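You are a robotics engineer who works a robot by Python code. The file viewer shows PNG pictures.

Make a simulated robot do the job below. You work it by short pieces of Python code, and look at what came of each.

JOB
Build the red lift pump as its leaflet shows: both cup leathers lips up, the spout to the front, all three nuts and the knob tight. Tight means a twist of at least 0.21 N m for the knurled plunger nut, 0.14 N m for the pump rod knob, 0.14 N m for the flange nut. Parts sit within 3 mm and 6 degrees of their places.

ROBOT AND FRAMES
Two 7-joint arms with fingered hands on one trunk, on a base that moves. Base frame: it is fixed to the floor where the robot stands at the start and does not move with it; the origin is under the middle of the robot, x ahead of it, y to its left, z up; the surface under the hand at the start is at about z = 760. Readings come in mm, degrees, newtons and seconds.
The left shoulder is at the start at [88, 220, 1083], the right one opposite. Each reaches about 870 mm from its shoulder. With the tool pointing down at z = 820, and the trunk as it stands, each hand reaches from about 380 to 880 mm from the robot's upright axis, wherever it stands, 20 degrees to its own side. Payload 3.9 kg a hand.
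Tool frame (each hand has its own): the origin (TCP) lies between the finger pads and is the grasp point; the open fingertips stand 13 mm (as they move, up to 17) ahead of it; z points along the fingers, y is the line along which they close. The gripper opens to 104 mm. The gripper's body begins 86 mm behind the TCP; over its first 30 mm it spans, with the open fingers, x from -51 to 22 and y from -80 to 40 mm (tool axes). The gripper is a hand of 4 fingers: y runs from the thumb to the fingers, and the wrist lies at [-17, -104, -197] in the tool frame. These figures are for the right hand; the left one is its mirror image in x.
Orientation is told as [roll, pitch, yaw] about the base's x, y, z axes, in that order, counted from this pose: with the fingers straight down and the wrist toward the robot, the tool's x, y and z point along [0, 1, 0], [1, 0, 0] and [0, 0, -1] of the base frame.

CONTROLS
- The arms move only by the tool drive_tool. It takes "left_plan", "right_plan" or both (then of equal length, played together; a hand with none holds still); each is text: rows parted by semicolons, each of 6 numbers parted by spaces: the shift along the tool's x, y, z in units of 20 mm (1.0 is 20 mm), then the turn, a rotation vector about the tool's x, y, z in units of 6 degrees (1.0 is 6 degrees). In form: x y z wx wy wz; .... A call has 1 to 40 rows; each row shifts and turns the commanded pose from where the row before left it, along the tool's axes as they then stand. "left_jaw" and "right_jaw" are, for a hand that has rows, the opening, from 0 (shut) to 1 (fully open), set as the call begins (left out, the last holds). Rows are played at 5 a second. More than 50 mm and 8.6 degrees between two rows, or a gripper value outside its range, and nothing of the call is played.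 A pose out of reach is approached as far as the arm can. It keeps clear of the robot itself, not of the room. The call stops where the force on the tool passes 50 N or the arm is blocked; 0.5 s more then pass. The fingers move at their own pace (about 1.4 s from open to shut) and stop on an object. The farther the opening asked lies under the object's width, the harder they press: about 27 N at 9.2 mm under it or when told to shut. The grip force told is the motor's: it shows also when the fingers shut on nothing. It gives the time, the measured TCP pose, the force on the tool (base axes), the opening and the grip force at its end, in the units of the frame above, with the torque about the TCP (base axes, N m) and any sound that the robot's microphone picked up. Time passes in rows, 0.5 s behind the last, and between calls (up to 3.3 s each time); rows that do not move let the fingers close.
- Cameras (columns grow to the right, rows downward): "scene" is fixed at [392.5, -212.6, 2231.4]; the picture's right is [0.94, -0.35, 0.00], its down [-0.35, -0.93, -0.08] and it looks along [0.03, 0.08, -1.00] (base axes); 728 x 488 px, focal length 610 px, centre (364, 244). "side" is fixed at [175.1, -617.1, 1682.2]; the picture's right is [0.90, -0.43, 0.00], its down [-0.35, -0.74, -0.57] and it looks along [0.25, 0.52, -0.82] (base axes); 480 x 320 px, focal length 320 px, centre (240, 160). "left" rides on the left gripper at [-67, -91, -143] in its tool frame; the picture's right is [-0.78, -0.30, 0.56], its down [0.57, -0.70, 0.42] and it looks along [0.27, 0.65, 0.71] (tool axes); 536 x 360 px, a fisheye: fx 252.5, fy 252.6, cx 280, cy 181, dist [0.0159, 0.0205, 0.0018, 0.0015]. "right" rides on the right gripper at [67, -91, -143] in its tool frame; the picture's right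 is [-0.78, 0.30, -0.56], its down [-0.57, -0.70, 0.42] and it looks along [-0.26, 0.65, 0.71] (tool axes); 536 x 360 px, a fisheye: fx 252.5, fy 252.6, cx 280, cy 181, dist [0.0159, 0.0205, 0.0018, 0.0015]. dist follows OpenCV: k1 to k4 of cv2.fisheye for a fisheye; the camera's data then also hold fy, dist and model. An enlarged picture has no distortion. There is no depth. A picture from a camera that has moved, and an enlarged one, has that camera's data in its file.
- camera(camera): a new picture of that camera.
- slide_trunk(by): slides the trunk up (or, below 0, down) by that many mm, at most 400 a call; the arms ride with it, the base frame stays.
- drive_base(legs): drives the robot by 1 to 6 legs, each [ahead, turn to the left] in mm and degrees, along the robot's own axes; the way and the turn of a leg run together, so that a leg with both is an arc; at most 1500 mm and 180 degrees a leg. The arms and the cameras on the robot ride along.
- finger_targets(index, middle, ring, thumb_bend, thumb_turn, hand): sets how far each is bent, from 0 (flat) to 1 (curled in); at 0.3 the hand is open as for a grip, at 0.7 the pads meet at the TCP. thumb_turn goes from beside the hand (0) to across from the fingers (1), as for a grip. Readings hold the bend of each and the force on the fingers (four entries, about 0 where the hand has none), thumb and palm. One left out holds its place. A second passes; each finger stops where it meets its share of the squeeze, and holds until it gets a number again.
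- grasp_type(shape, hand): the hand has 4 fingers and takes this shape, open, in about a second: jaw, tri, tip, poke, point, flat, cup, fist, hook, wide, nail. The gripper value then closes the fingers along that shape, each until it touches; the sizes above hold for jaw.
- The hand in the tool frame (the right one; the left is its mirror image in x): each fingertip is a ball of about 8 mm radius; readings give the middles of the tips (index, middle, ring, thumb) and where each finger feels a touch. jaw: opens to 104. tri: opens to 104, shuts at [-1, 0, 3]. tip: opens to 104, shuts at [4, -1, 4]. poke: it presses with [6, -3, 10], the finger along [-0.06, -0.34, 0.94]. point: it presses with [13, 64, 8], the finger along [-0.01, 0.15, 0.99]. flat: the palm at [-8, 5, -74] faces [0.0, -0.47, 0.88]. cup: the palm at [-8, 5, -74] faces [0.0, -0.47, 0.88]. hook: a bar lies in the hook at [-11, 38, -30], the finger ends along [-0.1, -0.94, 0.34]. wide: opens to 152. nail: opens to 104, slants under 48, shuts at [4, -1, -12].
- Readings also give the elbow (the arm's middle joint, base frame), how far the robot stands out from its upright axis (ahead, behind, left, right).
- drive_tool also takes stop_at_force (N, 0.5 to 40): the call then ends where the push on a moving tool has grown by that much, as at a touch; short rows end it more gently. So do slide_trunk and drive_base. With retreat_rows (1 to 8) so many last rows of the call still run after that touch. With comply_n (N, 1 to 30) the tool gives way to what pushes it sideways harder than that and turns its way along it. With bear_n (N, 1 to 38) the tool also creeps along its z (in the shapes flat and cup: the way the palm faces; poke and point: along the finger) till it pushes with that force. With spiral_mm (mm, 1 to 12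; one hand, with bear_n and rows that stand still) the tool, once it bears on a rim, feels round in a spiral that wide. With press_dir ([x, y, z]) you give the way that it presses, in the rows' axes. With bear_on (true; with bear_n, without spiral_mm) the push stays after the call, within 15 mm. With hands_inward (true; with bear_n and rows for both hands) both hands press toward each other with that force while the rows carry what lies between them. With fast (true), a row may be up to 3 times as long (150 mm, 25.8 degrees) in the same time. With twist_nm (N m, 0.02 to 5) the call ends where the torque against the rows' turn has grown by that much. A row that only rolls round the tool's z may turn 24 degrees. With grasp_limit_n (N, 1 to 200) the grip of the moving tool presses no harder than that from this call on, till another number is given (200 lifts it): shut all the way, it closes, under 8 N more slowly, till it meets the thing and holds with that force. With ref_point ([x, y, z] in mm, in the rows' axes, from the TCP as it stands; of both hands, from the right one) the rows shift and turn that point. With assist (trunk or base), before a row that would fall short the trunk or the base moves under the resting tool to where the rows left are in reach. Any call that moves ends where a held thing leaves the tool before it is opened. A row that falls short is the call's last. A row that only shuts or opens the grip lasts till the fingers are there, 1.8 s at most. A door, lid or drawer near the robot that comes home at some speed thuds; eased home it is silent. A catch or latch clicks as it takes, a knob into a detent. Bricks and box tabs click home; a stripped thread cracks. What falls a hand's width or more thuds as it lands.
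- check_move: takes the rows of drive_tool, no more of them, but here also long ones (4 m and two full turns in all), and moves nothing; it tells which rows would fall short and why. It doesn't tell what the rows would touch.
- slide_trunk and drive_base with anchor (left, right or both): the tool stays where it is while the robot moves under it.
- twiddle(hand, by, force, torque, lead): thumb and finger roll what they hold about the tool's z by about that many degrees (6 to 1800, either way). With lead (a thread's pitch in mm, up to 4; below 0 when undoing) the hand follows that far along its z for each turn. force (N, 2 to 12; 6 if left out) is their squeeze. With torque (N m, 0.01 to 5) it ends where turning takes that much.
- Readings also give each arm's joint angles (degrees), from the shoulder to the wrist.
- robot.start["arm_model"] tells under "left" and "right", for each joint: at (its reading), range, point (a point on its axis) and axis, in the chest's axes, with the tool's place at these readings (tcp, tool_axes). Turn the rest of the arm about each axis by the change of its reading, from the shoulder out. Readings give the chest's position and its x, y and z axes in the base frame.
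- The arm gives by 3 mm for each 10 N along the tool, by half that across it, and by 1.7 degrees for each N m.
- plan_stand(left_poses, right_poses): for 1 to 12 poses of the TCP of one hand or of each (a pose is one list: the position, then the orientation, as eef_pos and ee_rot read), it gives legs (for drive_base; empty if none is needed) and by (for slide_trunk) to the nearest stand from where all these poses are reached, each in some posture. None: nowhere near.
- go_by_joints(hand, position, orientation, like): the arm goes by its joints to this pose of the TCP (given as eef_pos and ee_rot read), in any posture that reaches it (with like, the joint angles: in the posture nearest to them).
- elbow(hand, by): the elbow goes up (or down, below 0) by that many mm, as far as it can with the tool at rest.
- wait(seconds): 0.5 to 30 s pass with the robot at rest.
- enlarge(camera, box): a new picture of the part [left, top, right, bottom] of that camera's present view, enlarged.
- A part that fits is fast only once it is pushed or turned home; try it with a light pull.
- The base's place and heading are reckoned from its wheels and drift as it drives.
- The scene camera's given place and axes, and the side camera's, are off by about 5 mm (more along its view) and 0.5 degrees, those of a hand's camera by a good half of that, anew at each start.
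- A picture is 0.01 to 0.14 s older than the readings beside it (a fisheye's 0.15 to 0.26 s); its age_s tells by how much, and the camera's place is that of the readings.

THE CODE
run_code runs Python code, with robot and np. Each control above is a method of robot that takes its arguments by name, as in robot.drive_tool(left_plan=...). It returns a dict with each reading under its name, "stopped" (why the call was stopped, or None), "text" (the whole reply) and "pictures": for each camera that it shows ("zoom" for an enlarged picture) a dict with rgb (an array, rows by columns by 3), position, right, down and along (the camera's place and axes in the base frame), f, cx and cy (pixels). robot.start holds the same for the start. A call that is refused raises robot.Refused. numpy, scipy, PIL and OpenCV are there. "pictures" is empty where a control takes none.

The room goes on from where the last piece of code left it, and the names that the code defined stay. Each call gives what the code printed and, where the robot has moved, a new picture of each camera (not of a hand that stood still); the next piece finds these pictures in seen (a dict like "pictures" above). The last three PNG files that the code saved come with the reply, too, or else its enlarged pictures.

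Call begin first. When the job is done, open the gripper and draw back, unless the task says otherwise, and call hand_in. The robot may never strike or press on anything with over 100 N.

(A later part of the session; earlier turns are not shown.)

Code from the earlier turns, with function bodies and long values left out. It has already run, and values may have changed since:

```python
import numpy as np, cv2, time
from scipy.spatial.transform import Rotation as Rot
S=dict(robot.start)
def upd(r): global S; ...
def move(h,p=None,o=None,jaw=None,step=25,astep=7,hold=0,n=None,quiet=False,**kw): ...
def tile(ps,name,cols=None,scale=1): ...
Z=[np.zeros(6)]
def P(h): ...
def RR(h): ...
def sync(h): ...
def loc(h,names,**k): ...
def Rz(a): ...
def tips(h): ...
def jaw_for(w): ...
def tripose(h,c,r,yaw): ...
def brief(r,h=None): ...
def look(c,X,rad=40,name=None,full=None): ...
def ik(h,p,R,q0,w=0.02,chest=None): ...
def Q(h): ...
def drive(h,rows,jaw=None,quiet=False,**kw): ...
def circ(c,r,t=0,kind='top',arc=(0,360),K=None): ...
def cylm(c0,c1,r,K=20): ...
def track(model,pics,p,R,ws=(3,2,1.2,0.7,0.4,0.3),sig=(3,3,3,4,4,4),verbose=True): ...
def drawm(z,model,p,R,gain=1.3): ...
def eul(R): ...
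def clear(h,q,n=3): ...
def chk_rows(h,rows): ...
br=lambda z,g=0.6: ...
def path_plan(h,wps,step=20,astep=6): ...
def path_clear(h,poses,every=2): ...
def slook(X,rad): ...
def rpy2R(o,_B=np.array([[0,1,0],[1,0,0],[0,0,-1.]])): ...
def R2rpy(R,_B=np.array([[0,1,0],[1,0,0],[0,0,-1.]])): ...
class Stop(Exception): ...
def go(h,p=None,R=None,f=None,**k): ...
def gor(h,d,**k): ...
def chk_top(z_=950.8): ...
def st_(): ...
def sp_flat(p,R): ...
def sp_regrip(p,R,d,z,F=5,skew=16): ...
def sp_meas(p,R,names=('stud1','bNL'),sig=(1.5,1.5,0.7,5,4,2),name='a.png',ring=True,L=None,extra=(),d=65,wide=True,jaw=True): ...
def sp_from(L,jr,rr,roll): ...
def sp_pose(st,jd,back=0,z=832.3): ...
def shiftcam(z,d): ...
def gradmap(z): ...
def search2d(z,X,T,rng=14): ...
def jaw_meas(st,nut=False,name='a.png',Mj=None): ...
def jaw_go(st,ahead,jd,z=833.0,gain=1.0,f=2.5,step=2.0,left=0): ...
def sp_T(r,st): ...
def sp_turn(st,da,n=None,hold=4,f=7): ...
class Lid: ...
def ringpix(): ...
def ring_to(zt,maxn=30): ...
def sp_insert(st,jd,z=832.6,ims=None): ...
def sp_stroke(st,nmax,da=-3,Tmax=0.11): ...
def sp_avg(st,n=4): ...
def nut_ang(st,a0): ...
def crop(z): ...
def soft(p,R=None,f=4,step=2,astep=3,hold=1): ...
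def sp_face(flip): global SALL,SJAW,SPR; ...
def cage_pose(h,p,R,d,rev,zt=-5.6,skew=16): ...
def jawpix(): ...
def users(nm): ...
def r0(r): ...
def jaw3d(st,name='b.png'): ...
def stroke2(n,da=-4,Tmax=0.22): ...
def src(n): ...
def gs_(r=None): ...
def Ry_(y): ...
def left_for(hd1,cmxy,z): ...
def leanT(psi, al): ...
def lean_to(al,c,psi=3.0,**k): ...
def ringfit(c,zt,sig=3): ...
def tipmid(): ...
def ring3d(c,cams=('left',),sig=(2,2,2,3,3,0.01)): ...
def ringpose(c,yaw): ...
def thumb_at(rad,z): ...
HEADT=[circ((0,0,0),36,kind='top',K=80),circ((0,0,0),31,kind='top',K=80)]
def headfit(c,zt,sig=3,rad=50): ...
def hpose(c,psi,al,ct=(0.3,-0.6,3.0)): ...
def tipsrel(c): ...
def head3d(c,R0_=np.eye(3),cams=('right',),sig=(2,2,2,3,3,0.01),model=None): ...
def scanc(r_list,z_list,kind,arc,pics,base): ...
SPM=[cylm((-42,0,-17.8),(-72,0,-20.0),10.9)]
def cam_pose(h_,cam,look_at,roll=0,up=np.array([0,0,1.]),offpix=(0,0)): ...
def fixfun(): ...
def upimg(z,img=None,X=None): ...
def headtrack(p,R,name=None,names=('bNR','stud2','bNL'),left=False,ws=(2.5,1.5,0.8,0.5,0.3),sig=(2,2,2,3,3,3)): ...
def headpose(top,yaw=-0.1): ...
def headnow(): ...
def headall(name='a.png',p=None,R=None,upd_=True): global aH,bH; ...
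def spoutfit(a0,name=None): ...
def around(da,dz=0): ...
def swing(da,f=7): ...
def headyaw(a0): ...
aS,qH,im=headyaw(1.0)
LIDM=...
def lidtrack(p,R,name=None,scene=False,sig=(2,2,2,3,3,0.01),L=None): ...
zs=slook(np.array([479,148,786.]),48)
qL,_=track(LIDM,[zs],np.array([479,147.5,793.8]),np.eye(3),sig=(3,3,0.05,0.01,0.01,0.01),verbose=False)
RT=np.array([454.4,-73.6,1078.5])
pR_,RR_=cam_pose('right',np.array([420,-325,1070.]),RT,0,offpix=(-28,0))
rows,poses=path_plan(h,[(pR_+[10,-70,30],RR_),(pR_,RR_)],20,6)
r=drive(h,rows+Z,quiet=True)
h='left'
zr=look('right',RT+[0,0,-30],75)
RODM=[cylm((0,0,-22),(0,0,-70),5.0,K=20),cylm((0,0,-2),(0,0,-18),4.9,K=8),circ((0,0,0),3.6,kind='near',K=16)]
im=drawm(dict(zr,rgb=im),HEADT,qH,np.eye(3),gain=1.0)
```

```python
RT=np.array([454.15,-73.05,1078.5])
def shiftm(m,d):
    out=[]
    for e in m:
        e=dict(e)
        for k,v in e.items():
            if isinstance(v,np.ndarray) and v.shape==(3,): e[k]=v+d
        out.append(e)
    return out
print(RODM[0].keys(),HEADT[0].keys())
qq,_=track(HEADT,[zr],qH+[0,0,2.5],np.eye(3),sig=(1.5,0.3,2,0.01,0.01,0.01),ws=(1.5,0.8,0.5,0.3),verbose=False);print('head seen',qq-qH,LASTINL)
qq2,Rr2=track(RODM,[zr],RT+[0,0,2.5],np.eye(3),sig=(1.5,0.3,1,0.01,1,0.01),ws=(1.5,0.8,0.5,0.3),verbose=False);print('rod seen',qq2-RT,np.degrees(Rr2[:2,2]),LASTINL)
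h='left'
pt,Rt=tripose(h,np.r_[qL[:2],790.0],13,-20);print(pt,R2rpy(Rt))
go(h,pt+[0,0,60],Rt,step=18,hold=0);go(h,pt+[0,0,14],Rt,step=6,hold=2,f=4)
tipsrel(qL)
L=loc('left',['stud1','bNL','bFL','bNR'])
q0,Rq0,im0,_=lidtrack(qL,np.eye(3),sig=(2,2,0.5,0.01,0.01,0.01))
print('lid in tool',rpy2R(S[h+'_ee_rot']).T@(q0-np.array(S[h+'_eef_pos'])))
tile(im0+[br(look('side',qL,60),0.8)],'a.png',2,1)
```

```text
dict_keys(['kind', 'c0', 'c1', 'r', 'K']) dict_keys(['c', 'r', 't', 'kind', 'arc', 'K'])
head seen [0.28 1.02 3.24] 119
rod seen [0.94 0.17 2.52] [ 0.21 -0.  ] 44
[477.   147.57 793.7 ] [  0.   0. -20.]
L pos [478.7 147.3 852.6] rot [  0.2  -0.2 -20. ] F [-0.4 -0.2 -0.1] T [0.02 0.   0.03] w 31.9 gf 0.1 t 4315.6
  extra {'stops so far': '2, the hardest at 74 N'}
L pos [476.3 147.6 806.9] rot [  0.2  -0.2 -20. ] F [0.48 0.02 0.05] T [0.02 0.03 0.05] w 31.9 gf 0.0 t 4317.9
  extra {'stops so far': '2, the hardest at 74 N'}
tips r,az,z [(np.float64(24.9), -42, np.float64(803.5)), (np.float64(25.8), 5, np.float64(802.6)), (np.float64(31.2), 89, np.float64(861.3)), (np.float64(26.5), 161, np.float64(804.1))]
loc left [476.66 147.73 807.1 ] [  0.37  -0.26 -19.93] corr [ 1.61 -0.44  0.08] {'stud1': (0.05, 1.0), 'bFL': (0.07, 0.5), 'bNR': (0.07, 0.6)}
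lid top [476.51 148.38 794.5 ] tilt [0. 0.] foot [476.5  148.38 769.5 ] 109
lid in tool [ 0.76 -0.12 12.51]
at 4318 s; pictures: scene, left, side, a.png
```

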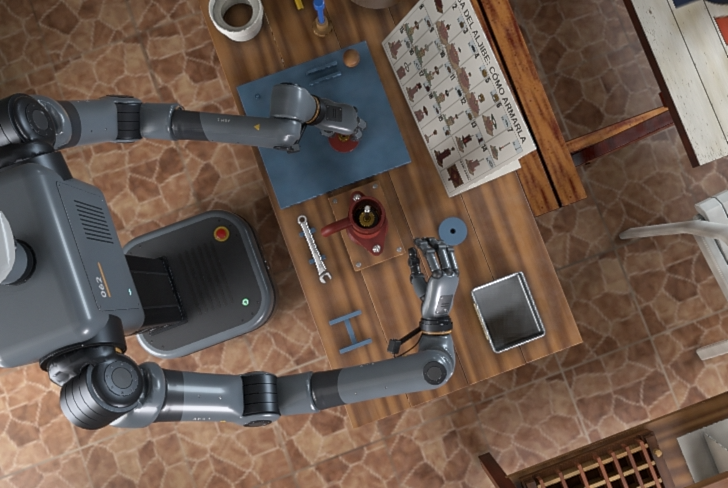

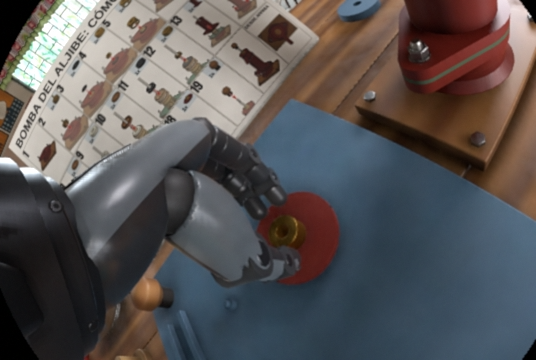

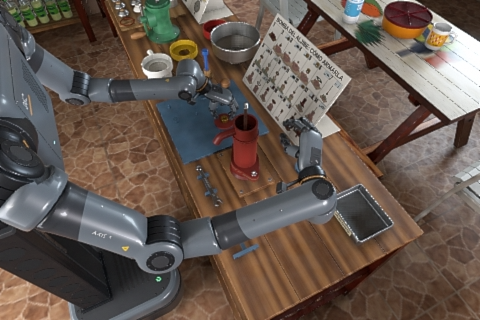

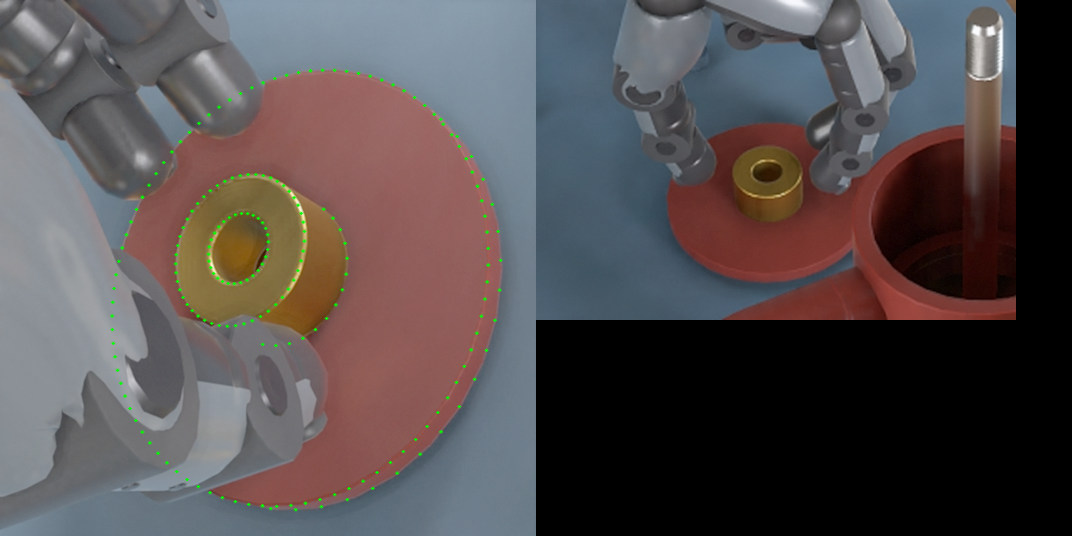

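```python
try: go(h,P(h)+[0,0,-16],step=1.5,hold=2,f=2.5)
except Stop as e: sync(h)
gs_();tipsrel(qL)
if S[h+'_eef_pos'][2]>794.2:
    move(h,P(h)+[0,0,-1.0],None,step=1,hold=2,quiet=True);gs_()
r=drive(h,Z*8,jaw=jaw_for(14),grasp_limit_n=14,quiet=True);gs_();tipsrel(qL);print(r[h+'_mean force'])
def lid_in_tool(q,Rq):
    Rm=rpy2R(S[h+'_ee_rot']);a=Rm.T@(q-np.array(S[h+'_eef_pos']));print('   in tool',np.round(a,2),'axis',np.round(np.degrees(Rm.T@Rq[:,2]*[1,1,0]),1));return a
q0,Rq0,im0,_=lidtrack(qL,np.eye(3));lid_in_tool(q0,Rq0)
r=move(h,P(h)+[0,0,9],None,step=2,hold=3,quiet=True);gs_();print(r[h+'_mean force'],r['stopped'])
q1,Rq1,im1,_=lidtrack(q0+[0,0,8],Rq0);lid_in_tool(q1,Rq1)
r=robot.wait(seconds=8);upd(r);gs_()
q2,Rq2,im2,_=lidtrack(q1,Rq1);lid_in_tool(q2,Rq2)
tile(im0+im2+[br(look('side',qL,60),0.8)],'a.png',2,0.95)
```

```text
L pos [476.6 148.1 794.7] rot [  0.2  -0.2 -20. ] F [ 0.4  0.3 -0.7] T [0.02 0.04 0.02] w 33.7 gf 0.1 t 4321.4
   touch [None, None, None, [-3.5, -30.1, 12.9]] ff [0.0, 0.0, 0.0, 0.0, 0.4]
  STOPPED: stopped in row 12 (left hand): the force on the tool changed by as much as was asked; the commanded pose now l
  extra {'stops so far': '2, the hardest at 74 N'}
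    [476.6, 148.1, 794.7] [0.2, -0.2, -20.0] w 33.7 ff [0.0, 0.0, 0.0, 0.0, 0.4, 0.1] [None, None, None, [-3.5, -30.1, 12.9]]
tips r,az,z [(np.float64(24.8), -41, np.float64(791.3)), (np.float64(26.1), 6, np.float64(790.4)), (np.float64(31.7), 88, np.float64(849.1)), (np.float64(28.0), 159, np.float64(792.2))]
    [476.6, 148.0, 794.5] [0.2, -0.2, -20.0] w 33.8 ff [0.4, 0.0, 0.1, 0.1, 2.5, 0.0] [[-13.2, 26.0, 12.9], None, None, [-3.4, -29.6, 13.8]]
    [477.0, 147.6, 794.2] [0.2, -0.3, -20.1] w 19.0 ff [8.4, 6.6, 0.0, 0.0, 12.1, 0.0] [[-7.5, 12.9, 4.8], [8.6, 12.2, 4.5], None, [-0.9, -12.3, 2.8]]
tips r,az,z [(np.float64(18.2), -48, np.float64(790.1)), (np.float64(17.9), 15, np.float64(789.9)), (np.float64(30.5), 85, np.float64(857.2)), (np.float64(17.9), 159, np.float64(792.0))]
[0.41, -0.37, 2.23]
lid top [478.64 147.94 793.61] tilt [1.4 0.4] foot [478.04 147.75 768.62] 102
   in tool [0.91 1.52 0.6 ] axis [ 1.1  1.4 -0. ]
    [476.7, 148.9, 801.5] [0.2, -0.2, -20.0] w 18.5 ff [5.8, 6.3, 0.0, 0.0, 11.4, 0.0] [[-5.3, 11.1, 3.7], [8.2, 10.6, 3.7], None, [-0.1, -10.9, 2.5]]
[0.14, -0.22, -2.76] None
lid top [479.73 149.26 802.62] tilt [1.7 0.1] foot [479.   149.23 777.63] 124
   in tool [ 1.44  2.6  -1.2 ] axis [ 0.8  1.7 -0. ]
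    [476.7, 148.8, 801.4] [0.2, -0.2, -20.0] w 17.9 ff [4.8, 5.5, 0.0, 0.0, 9.4, 0.0] [[-6.5, 12.2, 3.3], [8.6, 10.9, 4.0], None, [1.3, -11.9, 3.0]]
lid top [479.36 149.41 802.06] tilt [1.2 1. ] foot [478.83 148.96 777.07] 122
   in tool [ 1.48  2.3  -0.64] axis [ 1.6  1.  -0. ]
at 4335 s; pictures: scene, left, side, a.png
```

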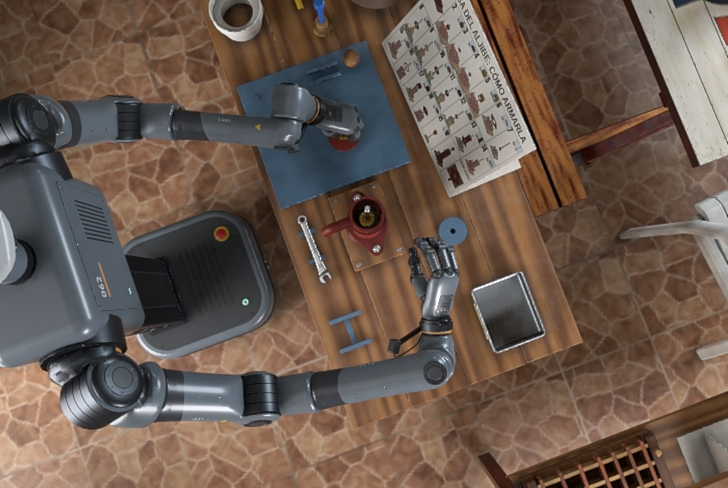

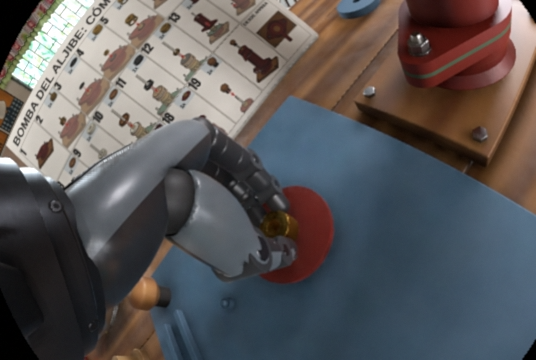

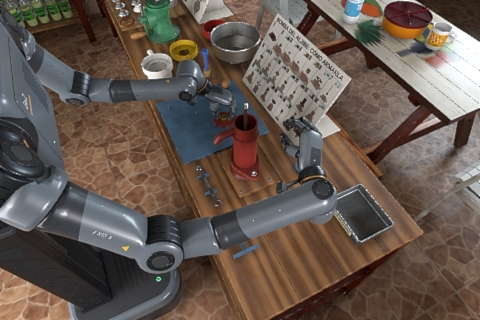

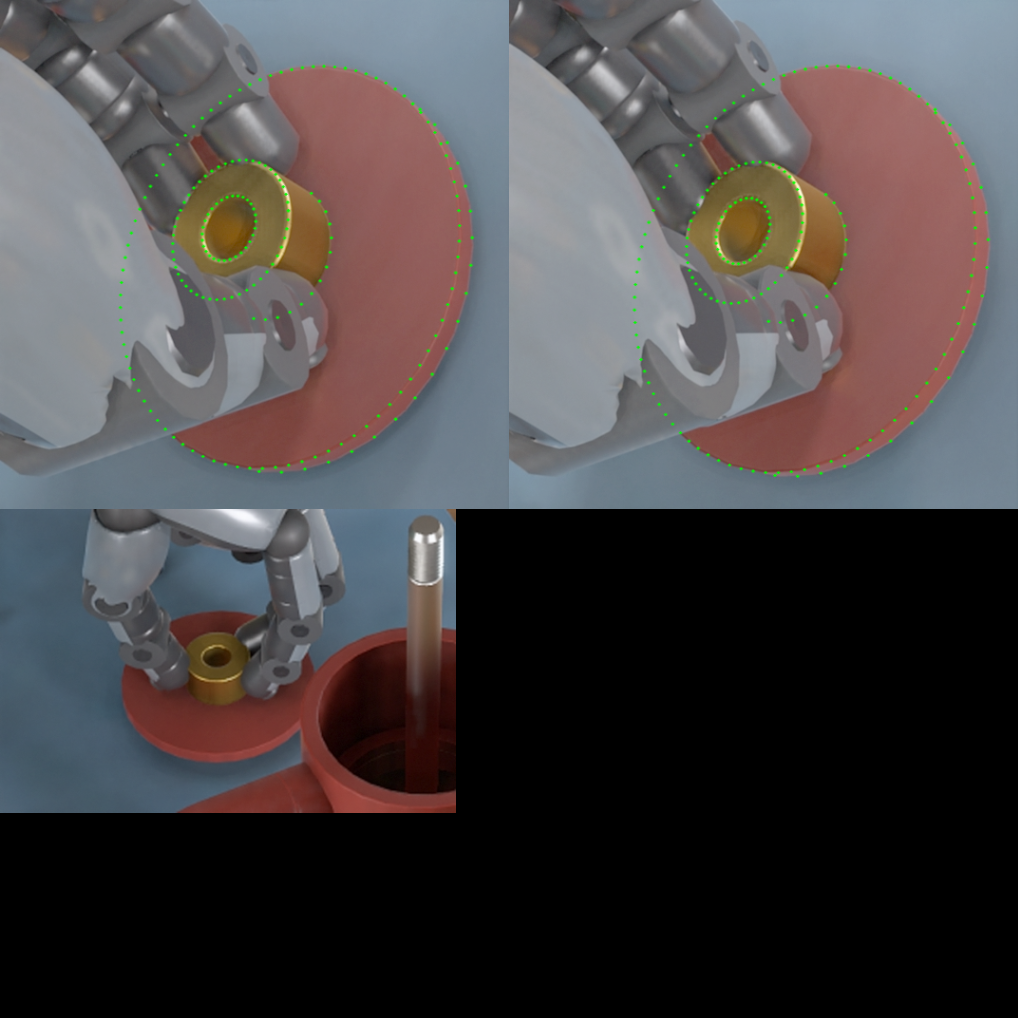

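```python
r=drive(h,Z*4,jaw=jaw_for(9),grasp_limit_n=13,quiet=True);gs_()
q2,Rq2,im2,_=lidtrack(q2,Rq2);aL=lid_in_tool(q2,Rq2);bL=rpy2R(S[h+'_ee_rot']).T@Rq2
def lidpose(top,yaw=-20):
    R0_=rpy2R([0,0,yaw]);ax=R0_@bL[:,2];D=Rot.from_rotvec(np.cross(ax,[0,0,1.])).as_matrix();R=D@R0_
    return np.array(top,float)-R@aL,R
if min(S[h+'_finger forces'][0],S[h+'_finger forces'][1])>3 and aL[2]<1.0:
    wps=[lidpose((478,149,830)),lidpose((470,120,1090)),lidpose((462,40,1116)),lidpose((RT[0],RT[1],1114))]
    rows,poses=path_plan(h,wps[:1],6,3);r=drive(h,rows,quiet=True)
    rows,poses=path_plan(h,wps[1:],14,3);print(len(rows));path_clear(h,poses,8)
    r=drive(h,rows+Z,quiet=True);gs_();print(r['stopped'])
    pL=P(h)+RR(h)@aL
    zl=look('left',pL+[0,0,-25],62);zr=look('right',pL+[0,0,-25],55)
    tile([br(zl,0.7),br(zr,0.7)],'a.png',2,1.3)
```

```text
[476.7, 148.8, 801.4] [0.2, -0.2, -20.0] w 17.8 ff [4.8, 5.6, 0.0, 0.1, 9.8, 0.0] [[-5.4, 12.0, 3.1], [8.1, 10.7, 4.0], None, [0.5, -11.6, 3.0]]
lid top [479.44 149.11 801.99] tilt [ 1.5 -0.2] foot [478.78 149.19 777.  ] 97
   in tool [ 1.23  2.47 -0.57] axis [ 0.5  1.7 -0. ]
35
0 [ 13.  18. -23.  96.  15. -61.   9.] 0.0 [(126, 'palm', 'table'), (146, 'palm', 's1')]
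8 [ 18.  18. -21. 108.  17. -78.  12.] 0.0 [(164, 'palm', 'cyl'), (171, 'cam', 'rod')]
16 [ 29.  18. -17. 114.  21. -95.  15.] 0.0 [(177, 'palm', 'rod'), (198, 'cam', 'rod')]
24 [  38.   12.  -23.  113.   19. -102.   23.] 0.0 [(141, 'palm', 'rod'), (183, 'neck', 'rod')]
32 [  45.    4.  -32.  104.   13. -101.   32.] 0.0 [(91, 'palm', 'rod'), (134, 'neck', 'rod')]
34 [  47.    2.  -34.  101.   12. -100.   34.] 0.0 [(87, 'palm', 'rod'), (127, 'neck', 'rod')]
    [450.5, -74.7, 1112.4] [0.6, -1.7, -20.0] w 17.7 ff [5.5, 6.2, 0.0, 0.0, 10.3, 0.0] [[-5.6, 12.9, 4.3], [7.8, 11.0, 3.9], None, [-0.2, -11.1, 3.0]]
None
at 4346 s; pictures: scene, left, side, a.png
```

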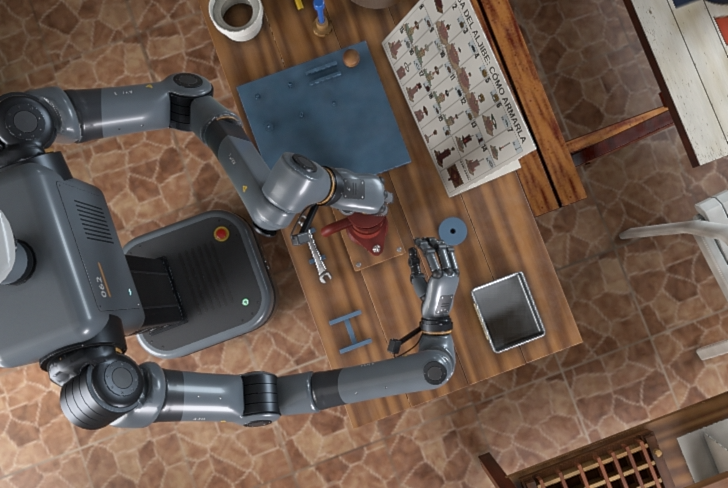

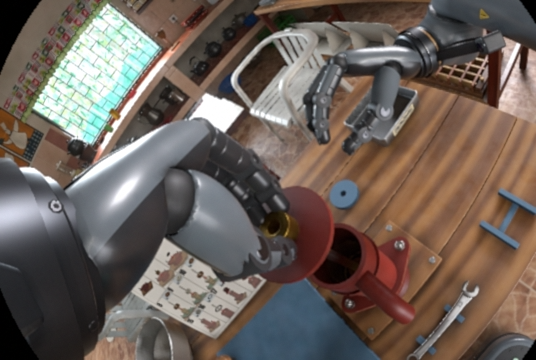

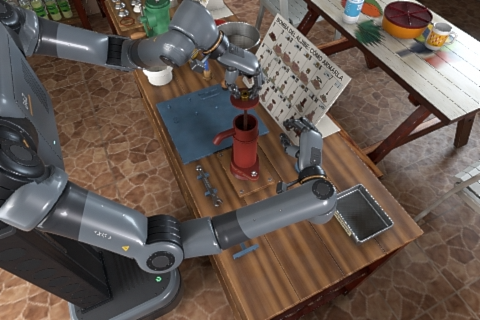

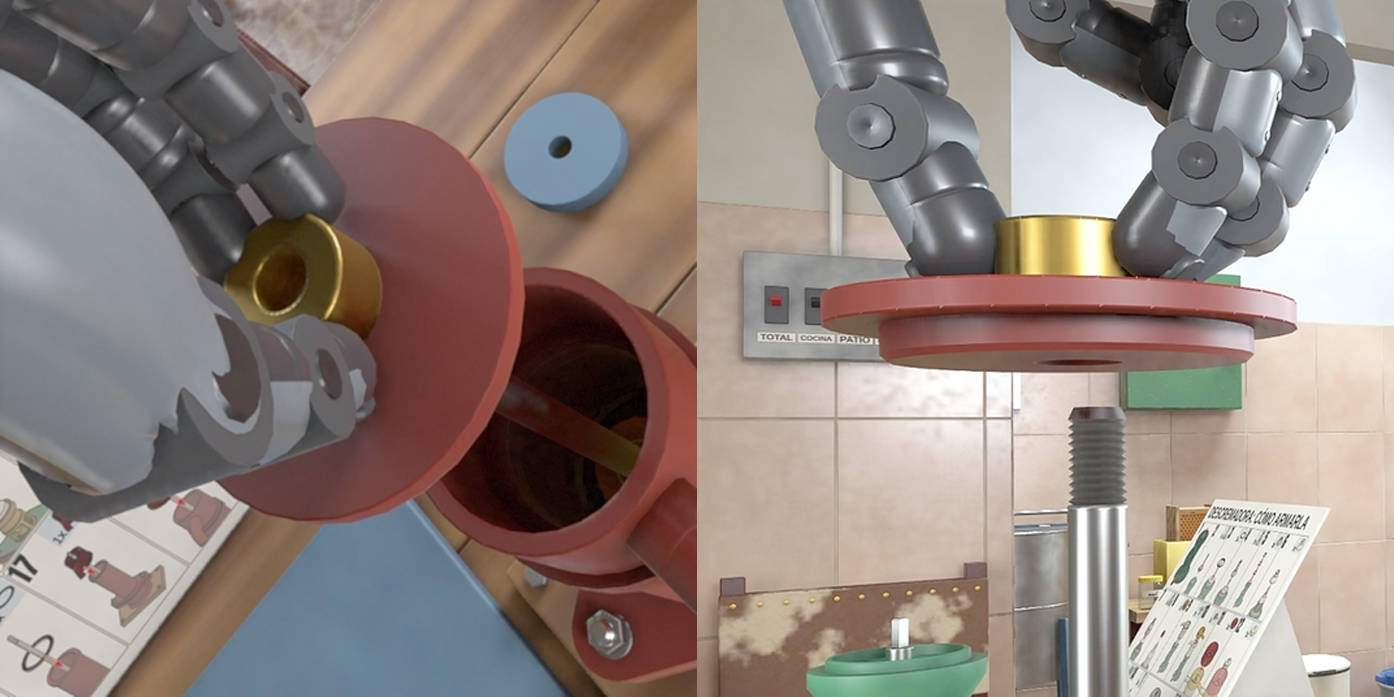

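```python
REFR=[cylm(RT+[0,0,-18],RT+[0,0,-45],5.0,K=20),cylm(RT+[0,0,-3],RT+[0,0,-14],4.8,K=8),circ(RT,3.6,kind='far',K=16)]
REFL=[circ(qH,36,kind='top',K=80),circ(qH,31,kind='top',K=80)]
DC={'right':np.array([0.9,0.1,2.6]),'left':np.zeros(3)}
def corrpic(c,X,rad):
    z=look(c,X,rad);return dict(z,position=np.array(z['position'])-DC[c])
def calib(c,model,X,rad,sig):
    z=look(c,X,rad);d,_=track(model,[z],DC[c],np.eye(3),sig=sig+(0.001,0.001,0.001),ws=(2,1.2,0.7,0.4,0.3),verbose=False);DC[c]=d;print(c,'offset',np.round(d,2),LASTINL);return drawm(br(z,0.7),model,d,np.eye(3))
LIDS=[cylm((0,0,-14.6),(0,0,-18.4),38.3,K=6),cylm((0,0,-20),(0,0,-24),30.2,K=6),circ((0,0,-14),38.3,kind='near',K=60),circ((0,0,-25),29.5,kind='far',K=50),circ((0,0,0),12.6,kind='near',K=24)]
def lidboth(name='a.png',recal=True):
    global aL,bL
    ims=[]
    if recal: ims.append(calib('left',REFL,qH,48,(2,2,1.5)))
    p=P(h)+RR(h)@aL;R=RR(h)@bL
    zl=corrpic('left',p+[0,0,-10],46);zr=corrpic('right',p+[0,0,-22],46)
    ql,Rl_=track(LIDM,[zl],p,R,sig=(2,2,1.5,2,2,0.01),ws=(2.5,1.5,0.8,0.5,0.3),verbose=False);nl=LASTINL
    qr_,Rr3=track(LIDS,[zr],ql,Rl_,sig=(2,0.2,2,0.5,2,0.01),ws=(2.5,1.5,0.8,0.5,0.3),verbose=False);nr=LASTINL
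    ql2,Rl2=track(LIDM,[zl],qr_,Rr3,sig=(0.2,2,0.2,2,0.3,0.01),ws=(1.5,0.8,0.5,0.3),verbose=False)
    for t,q,R_,n in (('left',ql,Rl_,nl),('right',qr_,Rr3,nr),('both',ql2,Rl2,LASTINL)):
        print(t,'top',np.round(q,2),'tilt',np.round(np.degrees(R_[:2,2]),1),'foot-rod',np.round(q+R_@[0,0,-25]-RT,2),n)
    aL=RR(h).T@(ql2-P(h));bL=RR(h).T@Rl2
    ims+=[drawm(br(zl,0.7),LIDM,ql2,Rl2),drawm(dict(zr,rgb=drawm(br(zr,0.7),LIDS,ql2,Rl2)),REFR,np.zeros(3),np.eye(3),gain=1.0)]
    if name: tile(ims,name,2,1.1)
    return ql2,Rl2
imr=calib('right',REFR,RT+[0,0,-20],35,(1.5,0.01,1.5))
qq,Rqq=lidboth()
```

```text
right offset [0.76 0.1  1.38] 52
left offset [ 1.   -1.43  1.97] 76
left top [ 450.51  -75.41 1116.91] tilt [-1.7 -7.5] foot-rod [-2.88  0.93 13.64] 66
right top [ 449.9   -75.37 1118.78] tilt [-2.1 -8.8] foot-rod [-3.35  1.5  15.59] 34
both top [ 449.71  -76.09 1118.62] tilt [-2.1 -9.9] foot-rod [-3.52  1.27 15.51] 71
at 4346 s; pictures: a.png
```

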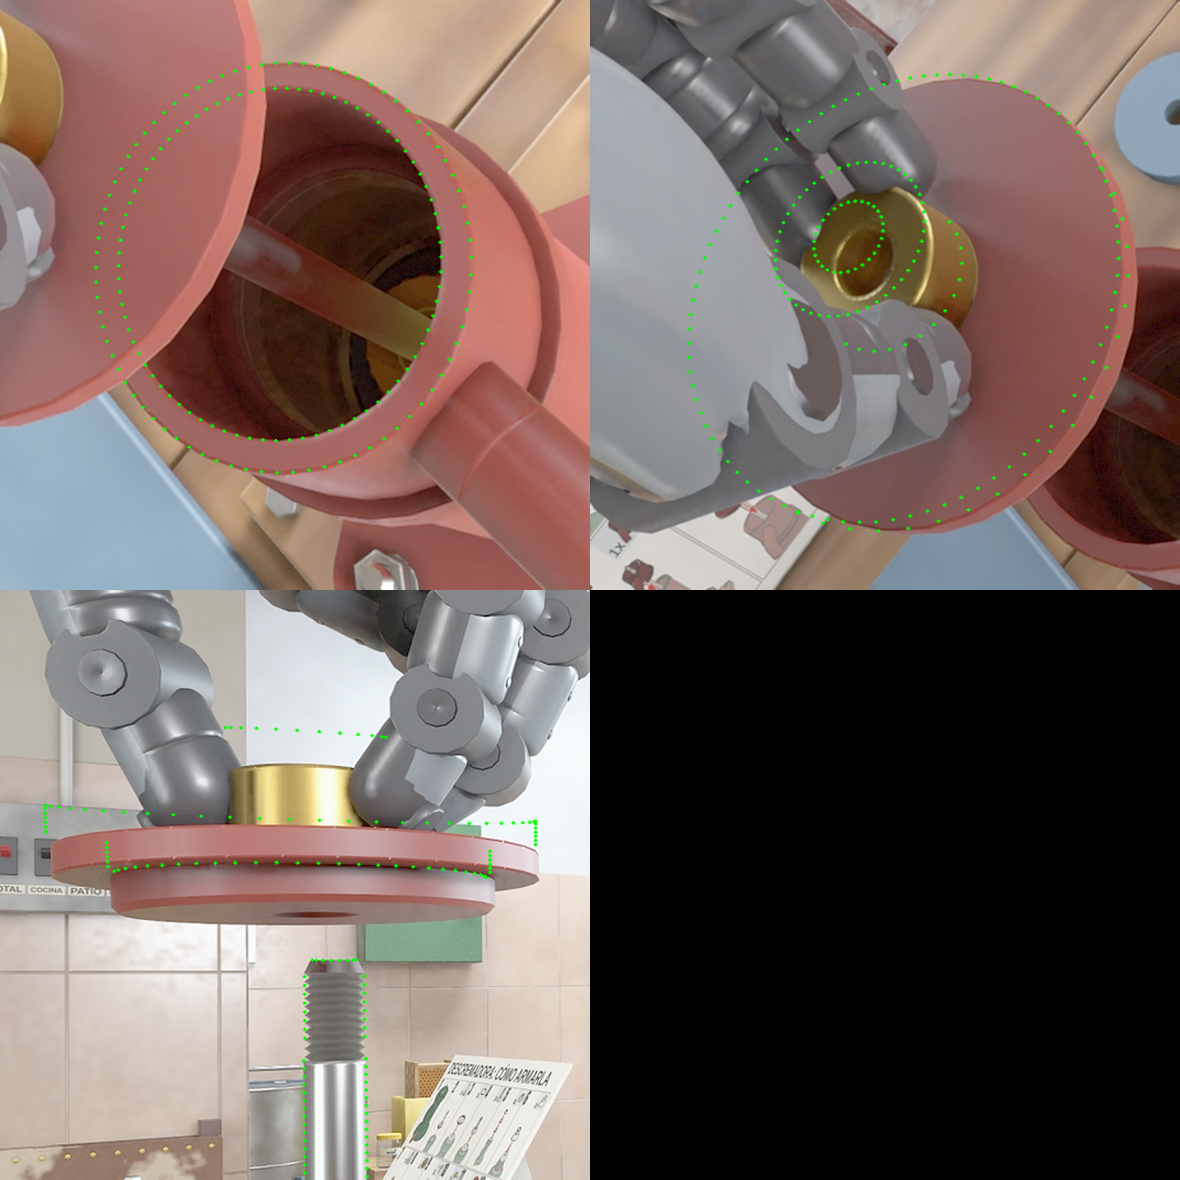

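```python
aL0=np.array([1.23,2.47,-0.57])
def lidboth(name='a.png',recal=True):
    global aL,bL,aL0
    ims=[]
    if recal: ims.append(calib('left',REFL,qH,48,(2,2,1.5)))
    Rm=rpy2R(S[h+'_ee_rot']);p=np.array(S[h+'_eef_pos'])+Rm@aL0-DC['left']
    zl=corrpic('left',p+[0,0,-10],46);zr=corrpic('right',p+[0,0,-22],46)
    res=[]
    for o in ((0,0,0),(0,1.2,0),(0,-1.2,0),(0,0,-1.5),(1.2,0,0)):
        q,R_=track(LIDM,[zl],p+o,np.eye(3),sig=(1.5,1.5,1.0,1.2,1.2,0.01),ws=(1.8,1.1,0.7,0.4,0.3),verbose=False);res.append((LASTINL,q,R_))
    nl,ql,Rl_=max(res,key=lambda t:t[0])
    res=[]
    for o in ((0,0,0),(0,0,1.5),(0,0,-1.5)):
        q,R_=track(LIDS,[zr],ql+o,Rl_,sig=(2,0.1,2,0.5,2,0.01),ws=(2.0,1.2,0.7,0.4,0.3),verbose=False);res.append((LASTINL,q,R_))
    nr,qr_,Rr3=max(res,key=lambda t:t[0])
    for t,q,R_,n in (('left',ql,Rl_,nl),('right',qr_,Rr3,nr)):
        print(t,'top',np.round(q,2),'tilt',np.round(np.degrees(R_[:2,2]),1),'foot-rod',np.round(q+R_@[0,0,-25]-RT,2),n)
    print('in tool',np.round(Rm.T@(ql+DC['left']-np.array(S[h+'_eef_pos'])),2))
    ims+=[drawm(br(zl,0.7),LIDM,ql,Rl_),drawm(dict(zr,rgb=drawm(br(zr,0.7),LIDS,qr_,Rr3)),REFR,np.zeros(3),np.eye(3),gain=1.0)]
    if name: tile(ims,name,2,1.1)
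    return ql,Rl_,qr_,Rr3
ql,Rl_,qr_,Rr3=lidboth()
```

```text
left offset [ 1.02 -1.42  1.94] 76
left top [ 451.35  -73.06 1110.22] tilt [-0.9  0.8] foot-rod [-2.41 -0.34  6.72] 123
right top [ 450.71  -72.99 1111.52] tilt [-1.  -0.2] foot-rod [-2.99  0.13  8.02] 74
in tool [0.75 1.7  0.41]
at 4346 s; pictures: a.png
```

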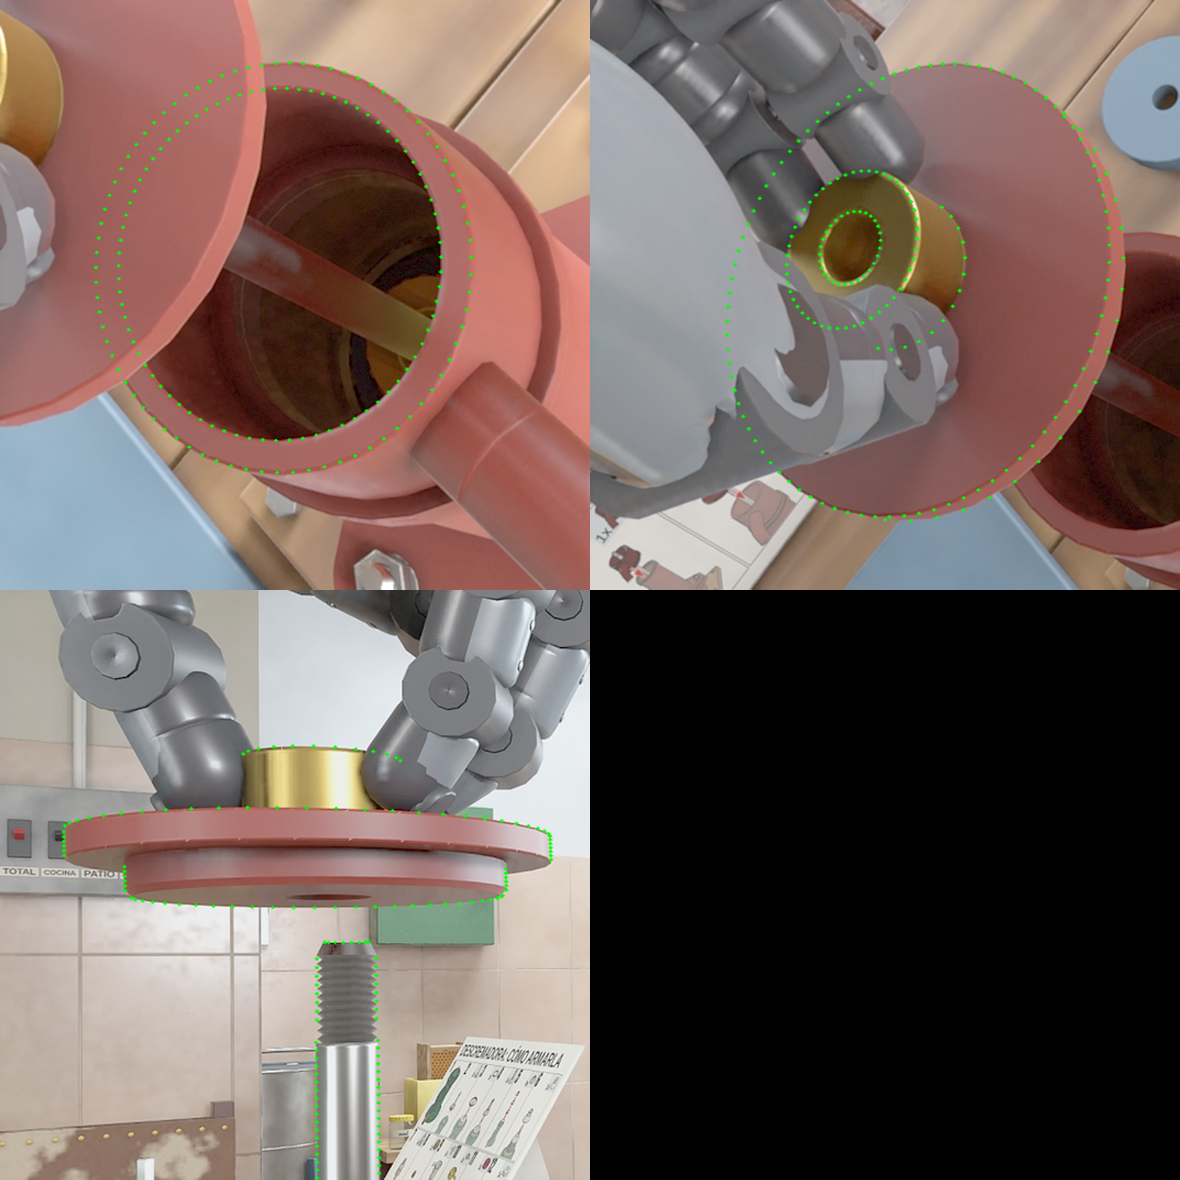

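```python
def lidmove(ql,Rl_,qr_,Rr3,dz,tgt=None,f=2.5):
    tgt=RT if tgt is None else tgt
    fl=ql+Rl_@[0,0,-25];fr=qr_+Rr3@[0,0,-25]
    foot=np.array([0.3*fl[0]+0.7*fr[0],fl[1],0.5*(fl[2]+fr[2])]);ax=np.array([0.3*Rl_[0,2]+0.7*Rr3[0,2],0.5*(Rl_[1,2]+Rr3[1,2]),1.0])
    D=Rot.from_rotvec(np.cross(ax,[0,0,1.])*0.8).as_matrix();d=np.r_[tgt[:2]-foot[:2],dz]
    print('move',np.round(d,2))
    go(h,foot+D@(P(h)-foot)+d,D@RR(h),step=1.5,astep=1,hold=1,f=f)
lidmove(ql,Rl_,qr_,Rr3,-4)
ql,Rl_,qr_,Rr3=lidboth()
```

```text
move [ 2.82  0.34 -4.  ]
L pos [ 452.8  -73.3 1108. ] rot [  0.6  -1.1 -20.1] F [-1.   0.  -3.3] T [0.01 0.01 0.  ] w 17.7 gf 13.4 t 4347.2
   touch [[-6.0, 12.2, 4.0], [7.9, 10.5, 3.9], None, [0.3, -10.7, 2.0]] ff [5.4, 6.2, 0.0, 0.0, 10.4]
  extra {'stops so far': '2, the hardest at 74 N'}
left offset [-1.22 -0.51  2.65] 79
left top [ 455.19  -72.41 1105.82] tilt [-0.3  0.6] foot-rod [1.19 0.37 2.32] 118
right top [ 454.36  -72.32 1107.4 ] tilt [-0.5 -0.3] foot-rod [0.44 0.87 3.91] 84
in tool [ 0.67  1.01 -0.55]
at 4348 s; pictures: scene, left, side, a.png
```

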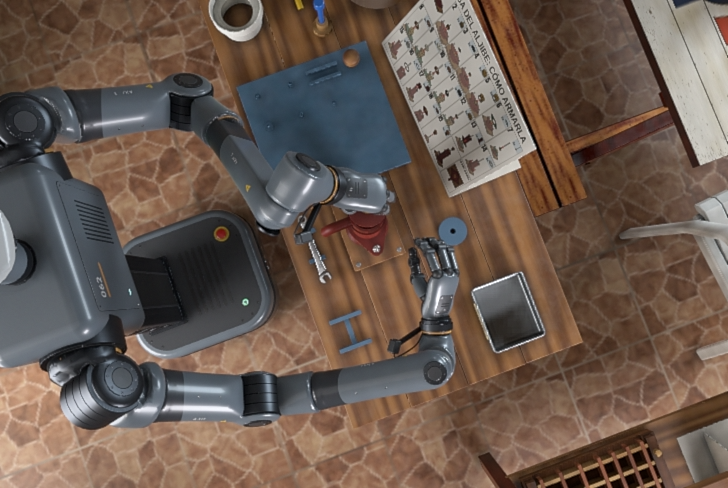

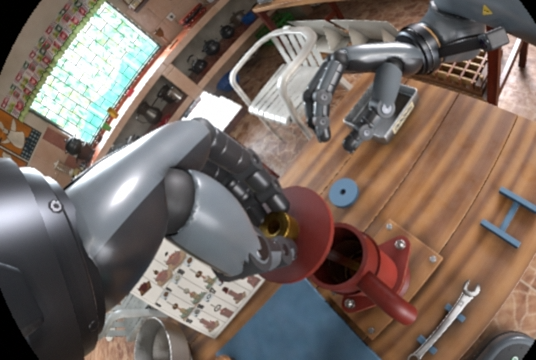

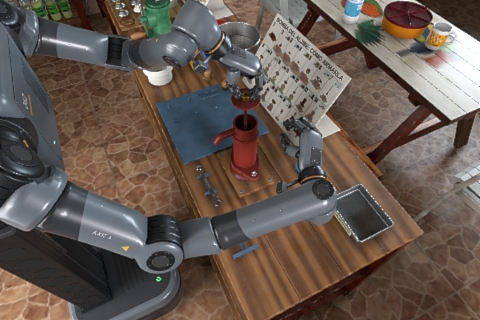

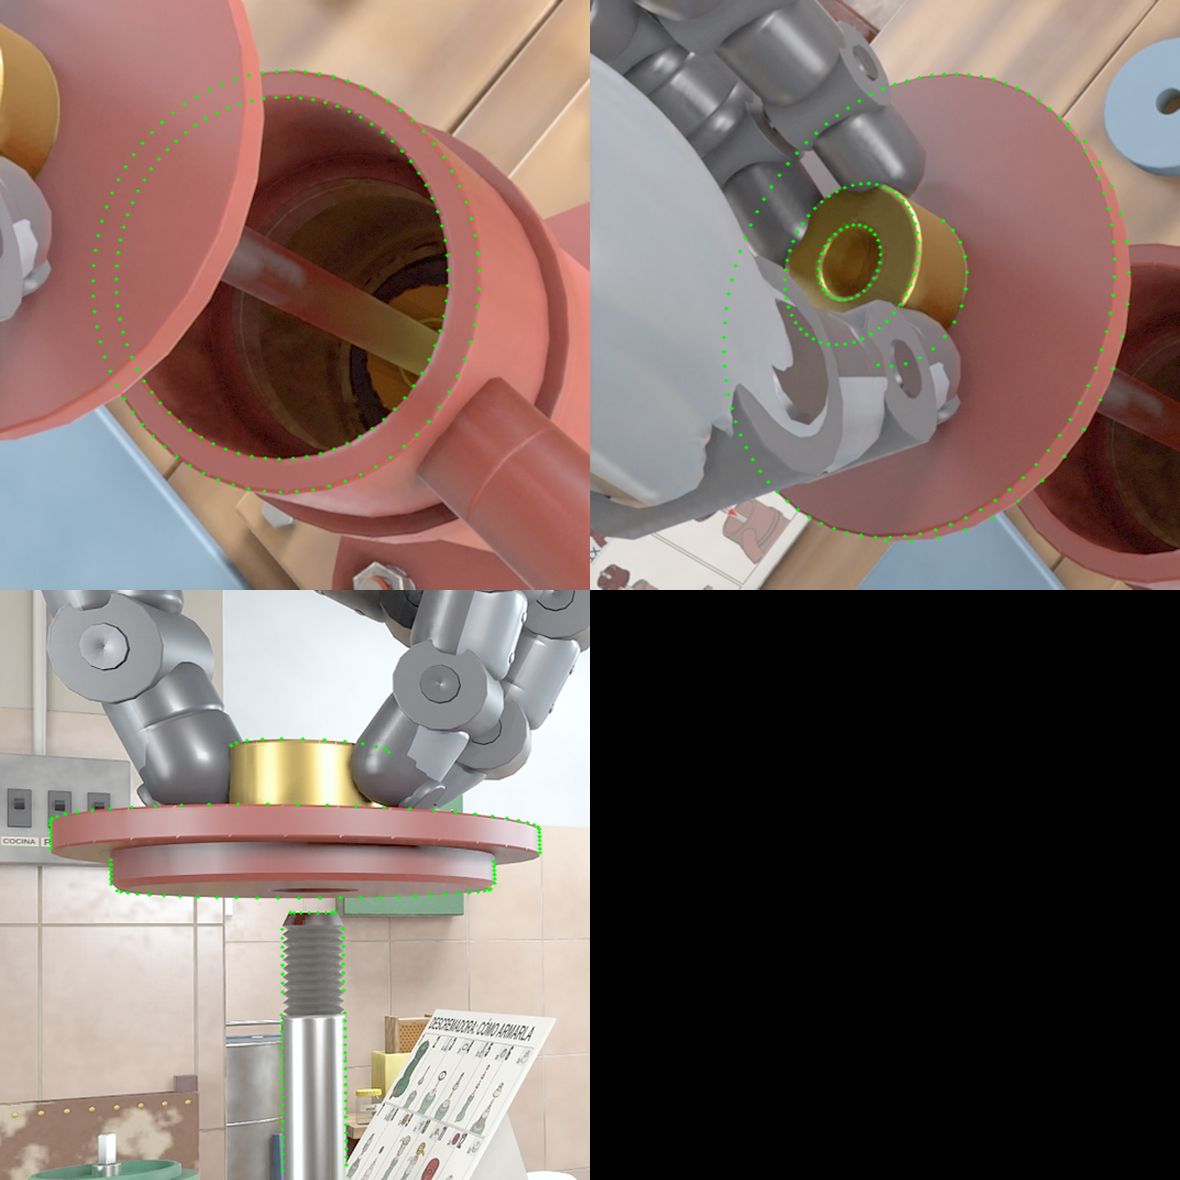

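```python
try: go(h,P(h)+[-0.4,-0.6,-35],step=2,hold=1,f=3)
except Stop as e: sync(h);print(e)
gs_()
pL=np.array(S[h+'_eef_pos'])
zl=look('left',pL+[0,0,-15],55);zr=look('right',pL+[0,0,-15],65)
tile([br(zl,0.7),br(zr,0.7)],'a.png',2,1.3)
```

```text
L pos [ 453.6  -74.3 1098.3] rot [  0.6  -1.1 -20.1] F [ 0.8 -0.3  0.3] T [-0.02  0.01  0.01] w 11.1 gf 13.5 t 4349.8
  STOPPED: stopped in row 8 (left hand): the force on the tool changed by as much as was asked; the commanded pose now li
  extra {'stops so far': '2, the hardest at 74 N'}
stopped in row 8 (left hand): the force on the tool changed by as much as was asked; the commanded pose now lies on the row's line, as far along as the tool got
    [453.6, -74.3, 1098.3] [0.6, -1.1, -20.1] w 11.1 ff [0.0, 0.1, 0.0, 0.1, 0.0, 0.0] [[-5.2, 11.8, 3.9], [8.4, 11.5, 5.1], None, [0.0, -11.6, 2.9]]
at 4350 s; pictures: scene, left, side, a.png
```

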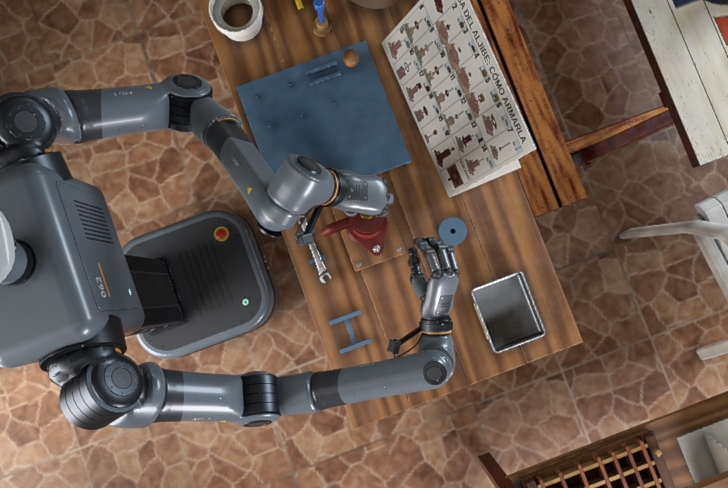

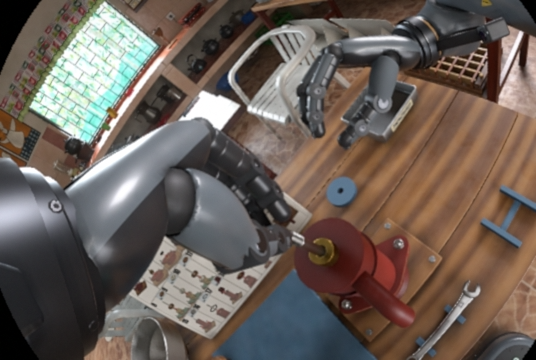

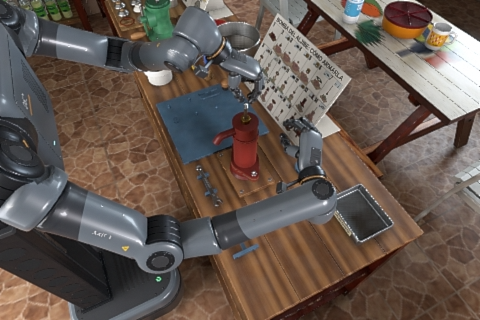

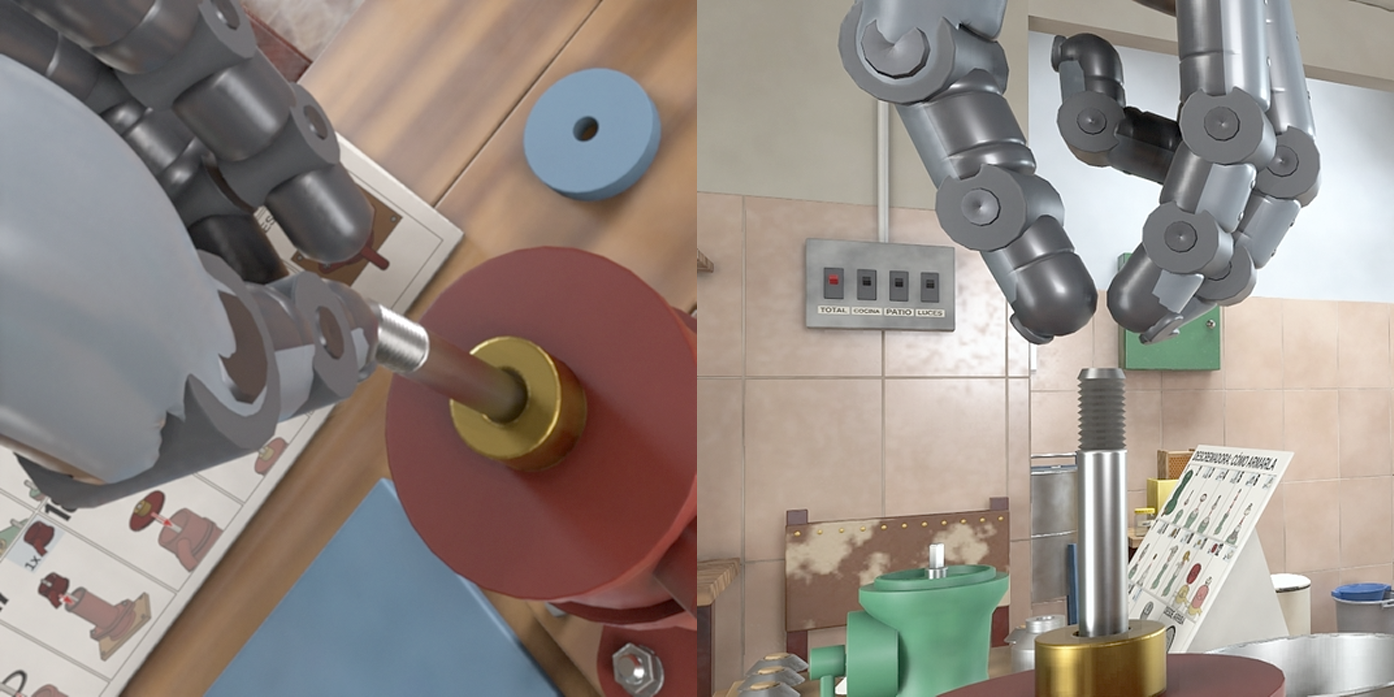

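```python
r=drive(h,Z*3,jaw=jaw_for(40),grasp_limit_n=200,quiet=True)
if r['stopped']: sync(h)
print([l for l in r['text'].split('\n') if 'sound' in l or 'thud' in l or 'click' in l])
gor(h,(0,0,20),step=8,hold=0);go(h,P(h)+[0,170,0],step=20,hold=1)
zs=slook(qH+[-20,0,5],66)
qLid,_=track(LIDM[:1]+LIDM[2:4],[zs],np.r_[qH[:2],1020.2],np.eye(3),sig=(2,2,0.05,0.01,0.01,0.01),verbose=False);print('lid',qLid,LASTINL)
q,R_=track(SPM,[zs],qH,Rz(1.1),sig=(0.01,0.01,0.01,0.01,0.01,3),ws=(1.2,0.6,0.35),verbose=False);print('spout',eul(R_)[2],LASTINL)
chk_top()
zr=look('right',qH+[0,0,-8],60);zl=look('left',qH+[0,0,0],55)
tile([drawm(dict(zs,rgb=drawm(br(zs,0.7),LIDM,qLid,np.eye(3))),SPM,qH,R_,gain=1.0),br(zr,0.7),br(zl,0.7),br(look('side',qH,70),0.8)],'a.png',2,1)
```

```text
[]
L pos [ 454.2  -74.6 1119. ] rot [  0.7  -1.1 -20.1] F [-0.2 -0.2  0.1] T [-0.01 -0.02  0.  ] w 39.7 gf 0.1 t 4352.5
  extra {'stops so far': '2, the hardest at 74 N'}
L pos [ 452.9   94.9 1118.8] rot [  0.7  -0.8 -20.1] F [-0.2  0.   0.9] T [ 0.01  0.01 -0.02] w 39.7 gf 0.1 t 4355.0
  extra {'stops so far': '2, the hardest at 74 N'}
lid [ 454.02  -74.17 1020.2 ] 80
spout 0.7633246243697133 25
top [454.55 -73.4  950.8 ] 37
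rod [ 453.9   -73.55 1078.5 ] 13
at 4355 s; pictures: scene, left, side, a.png
```

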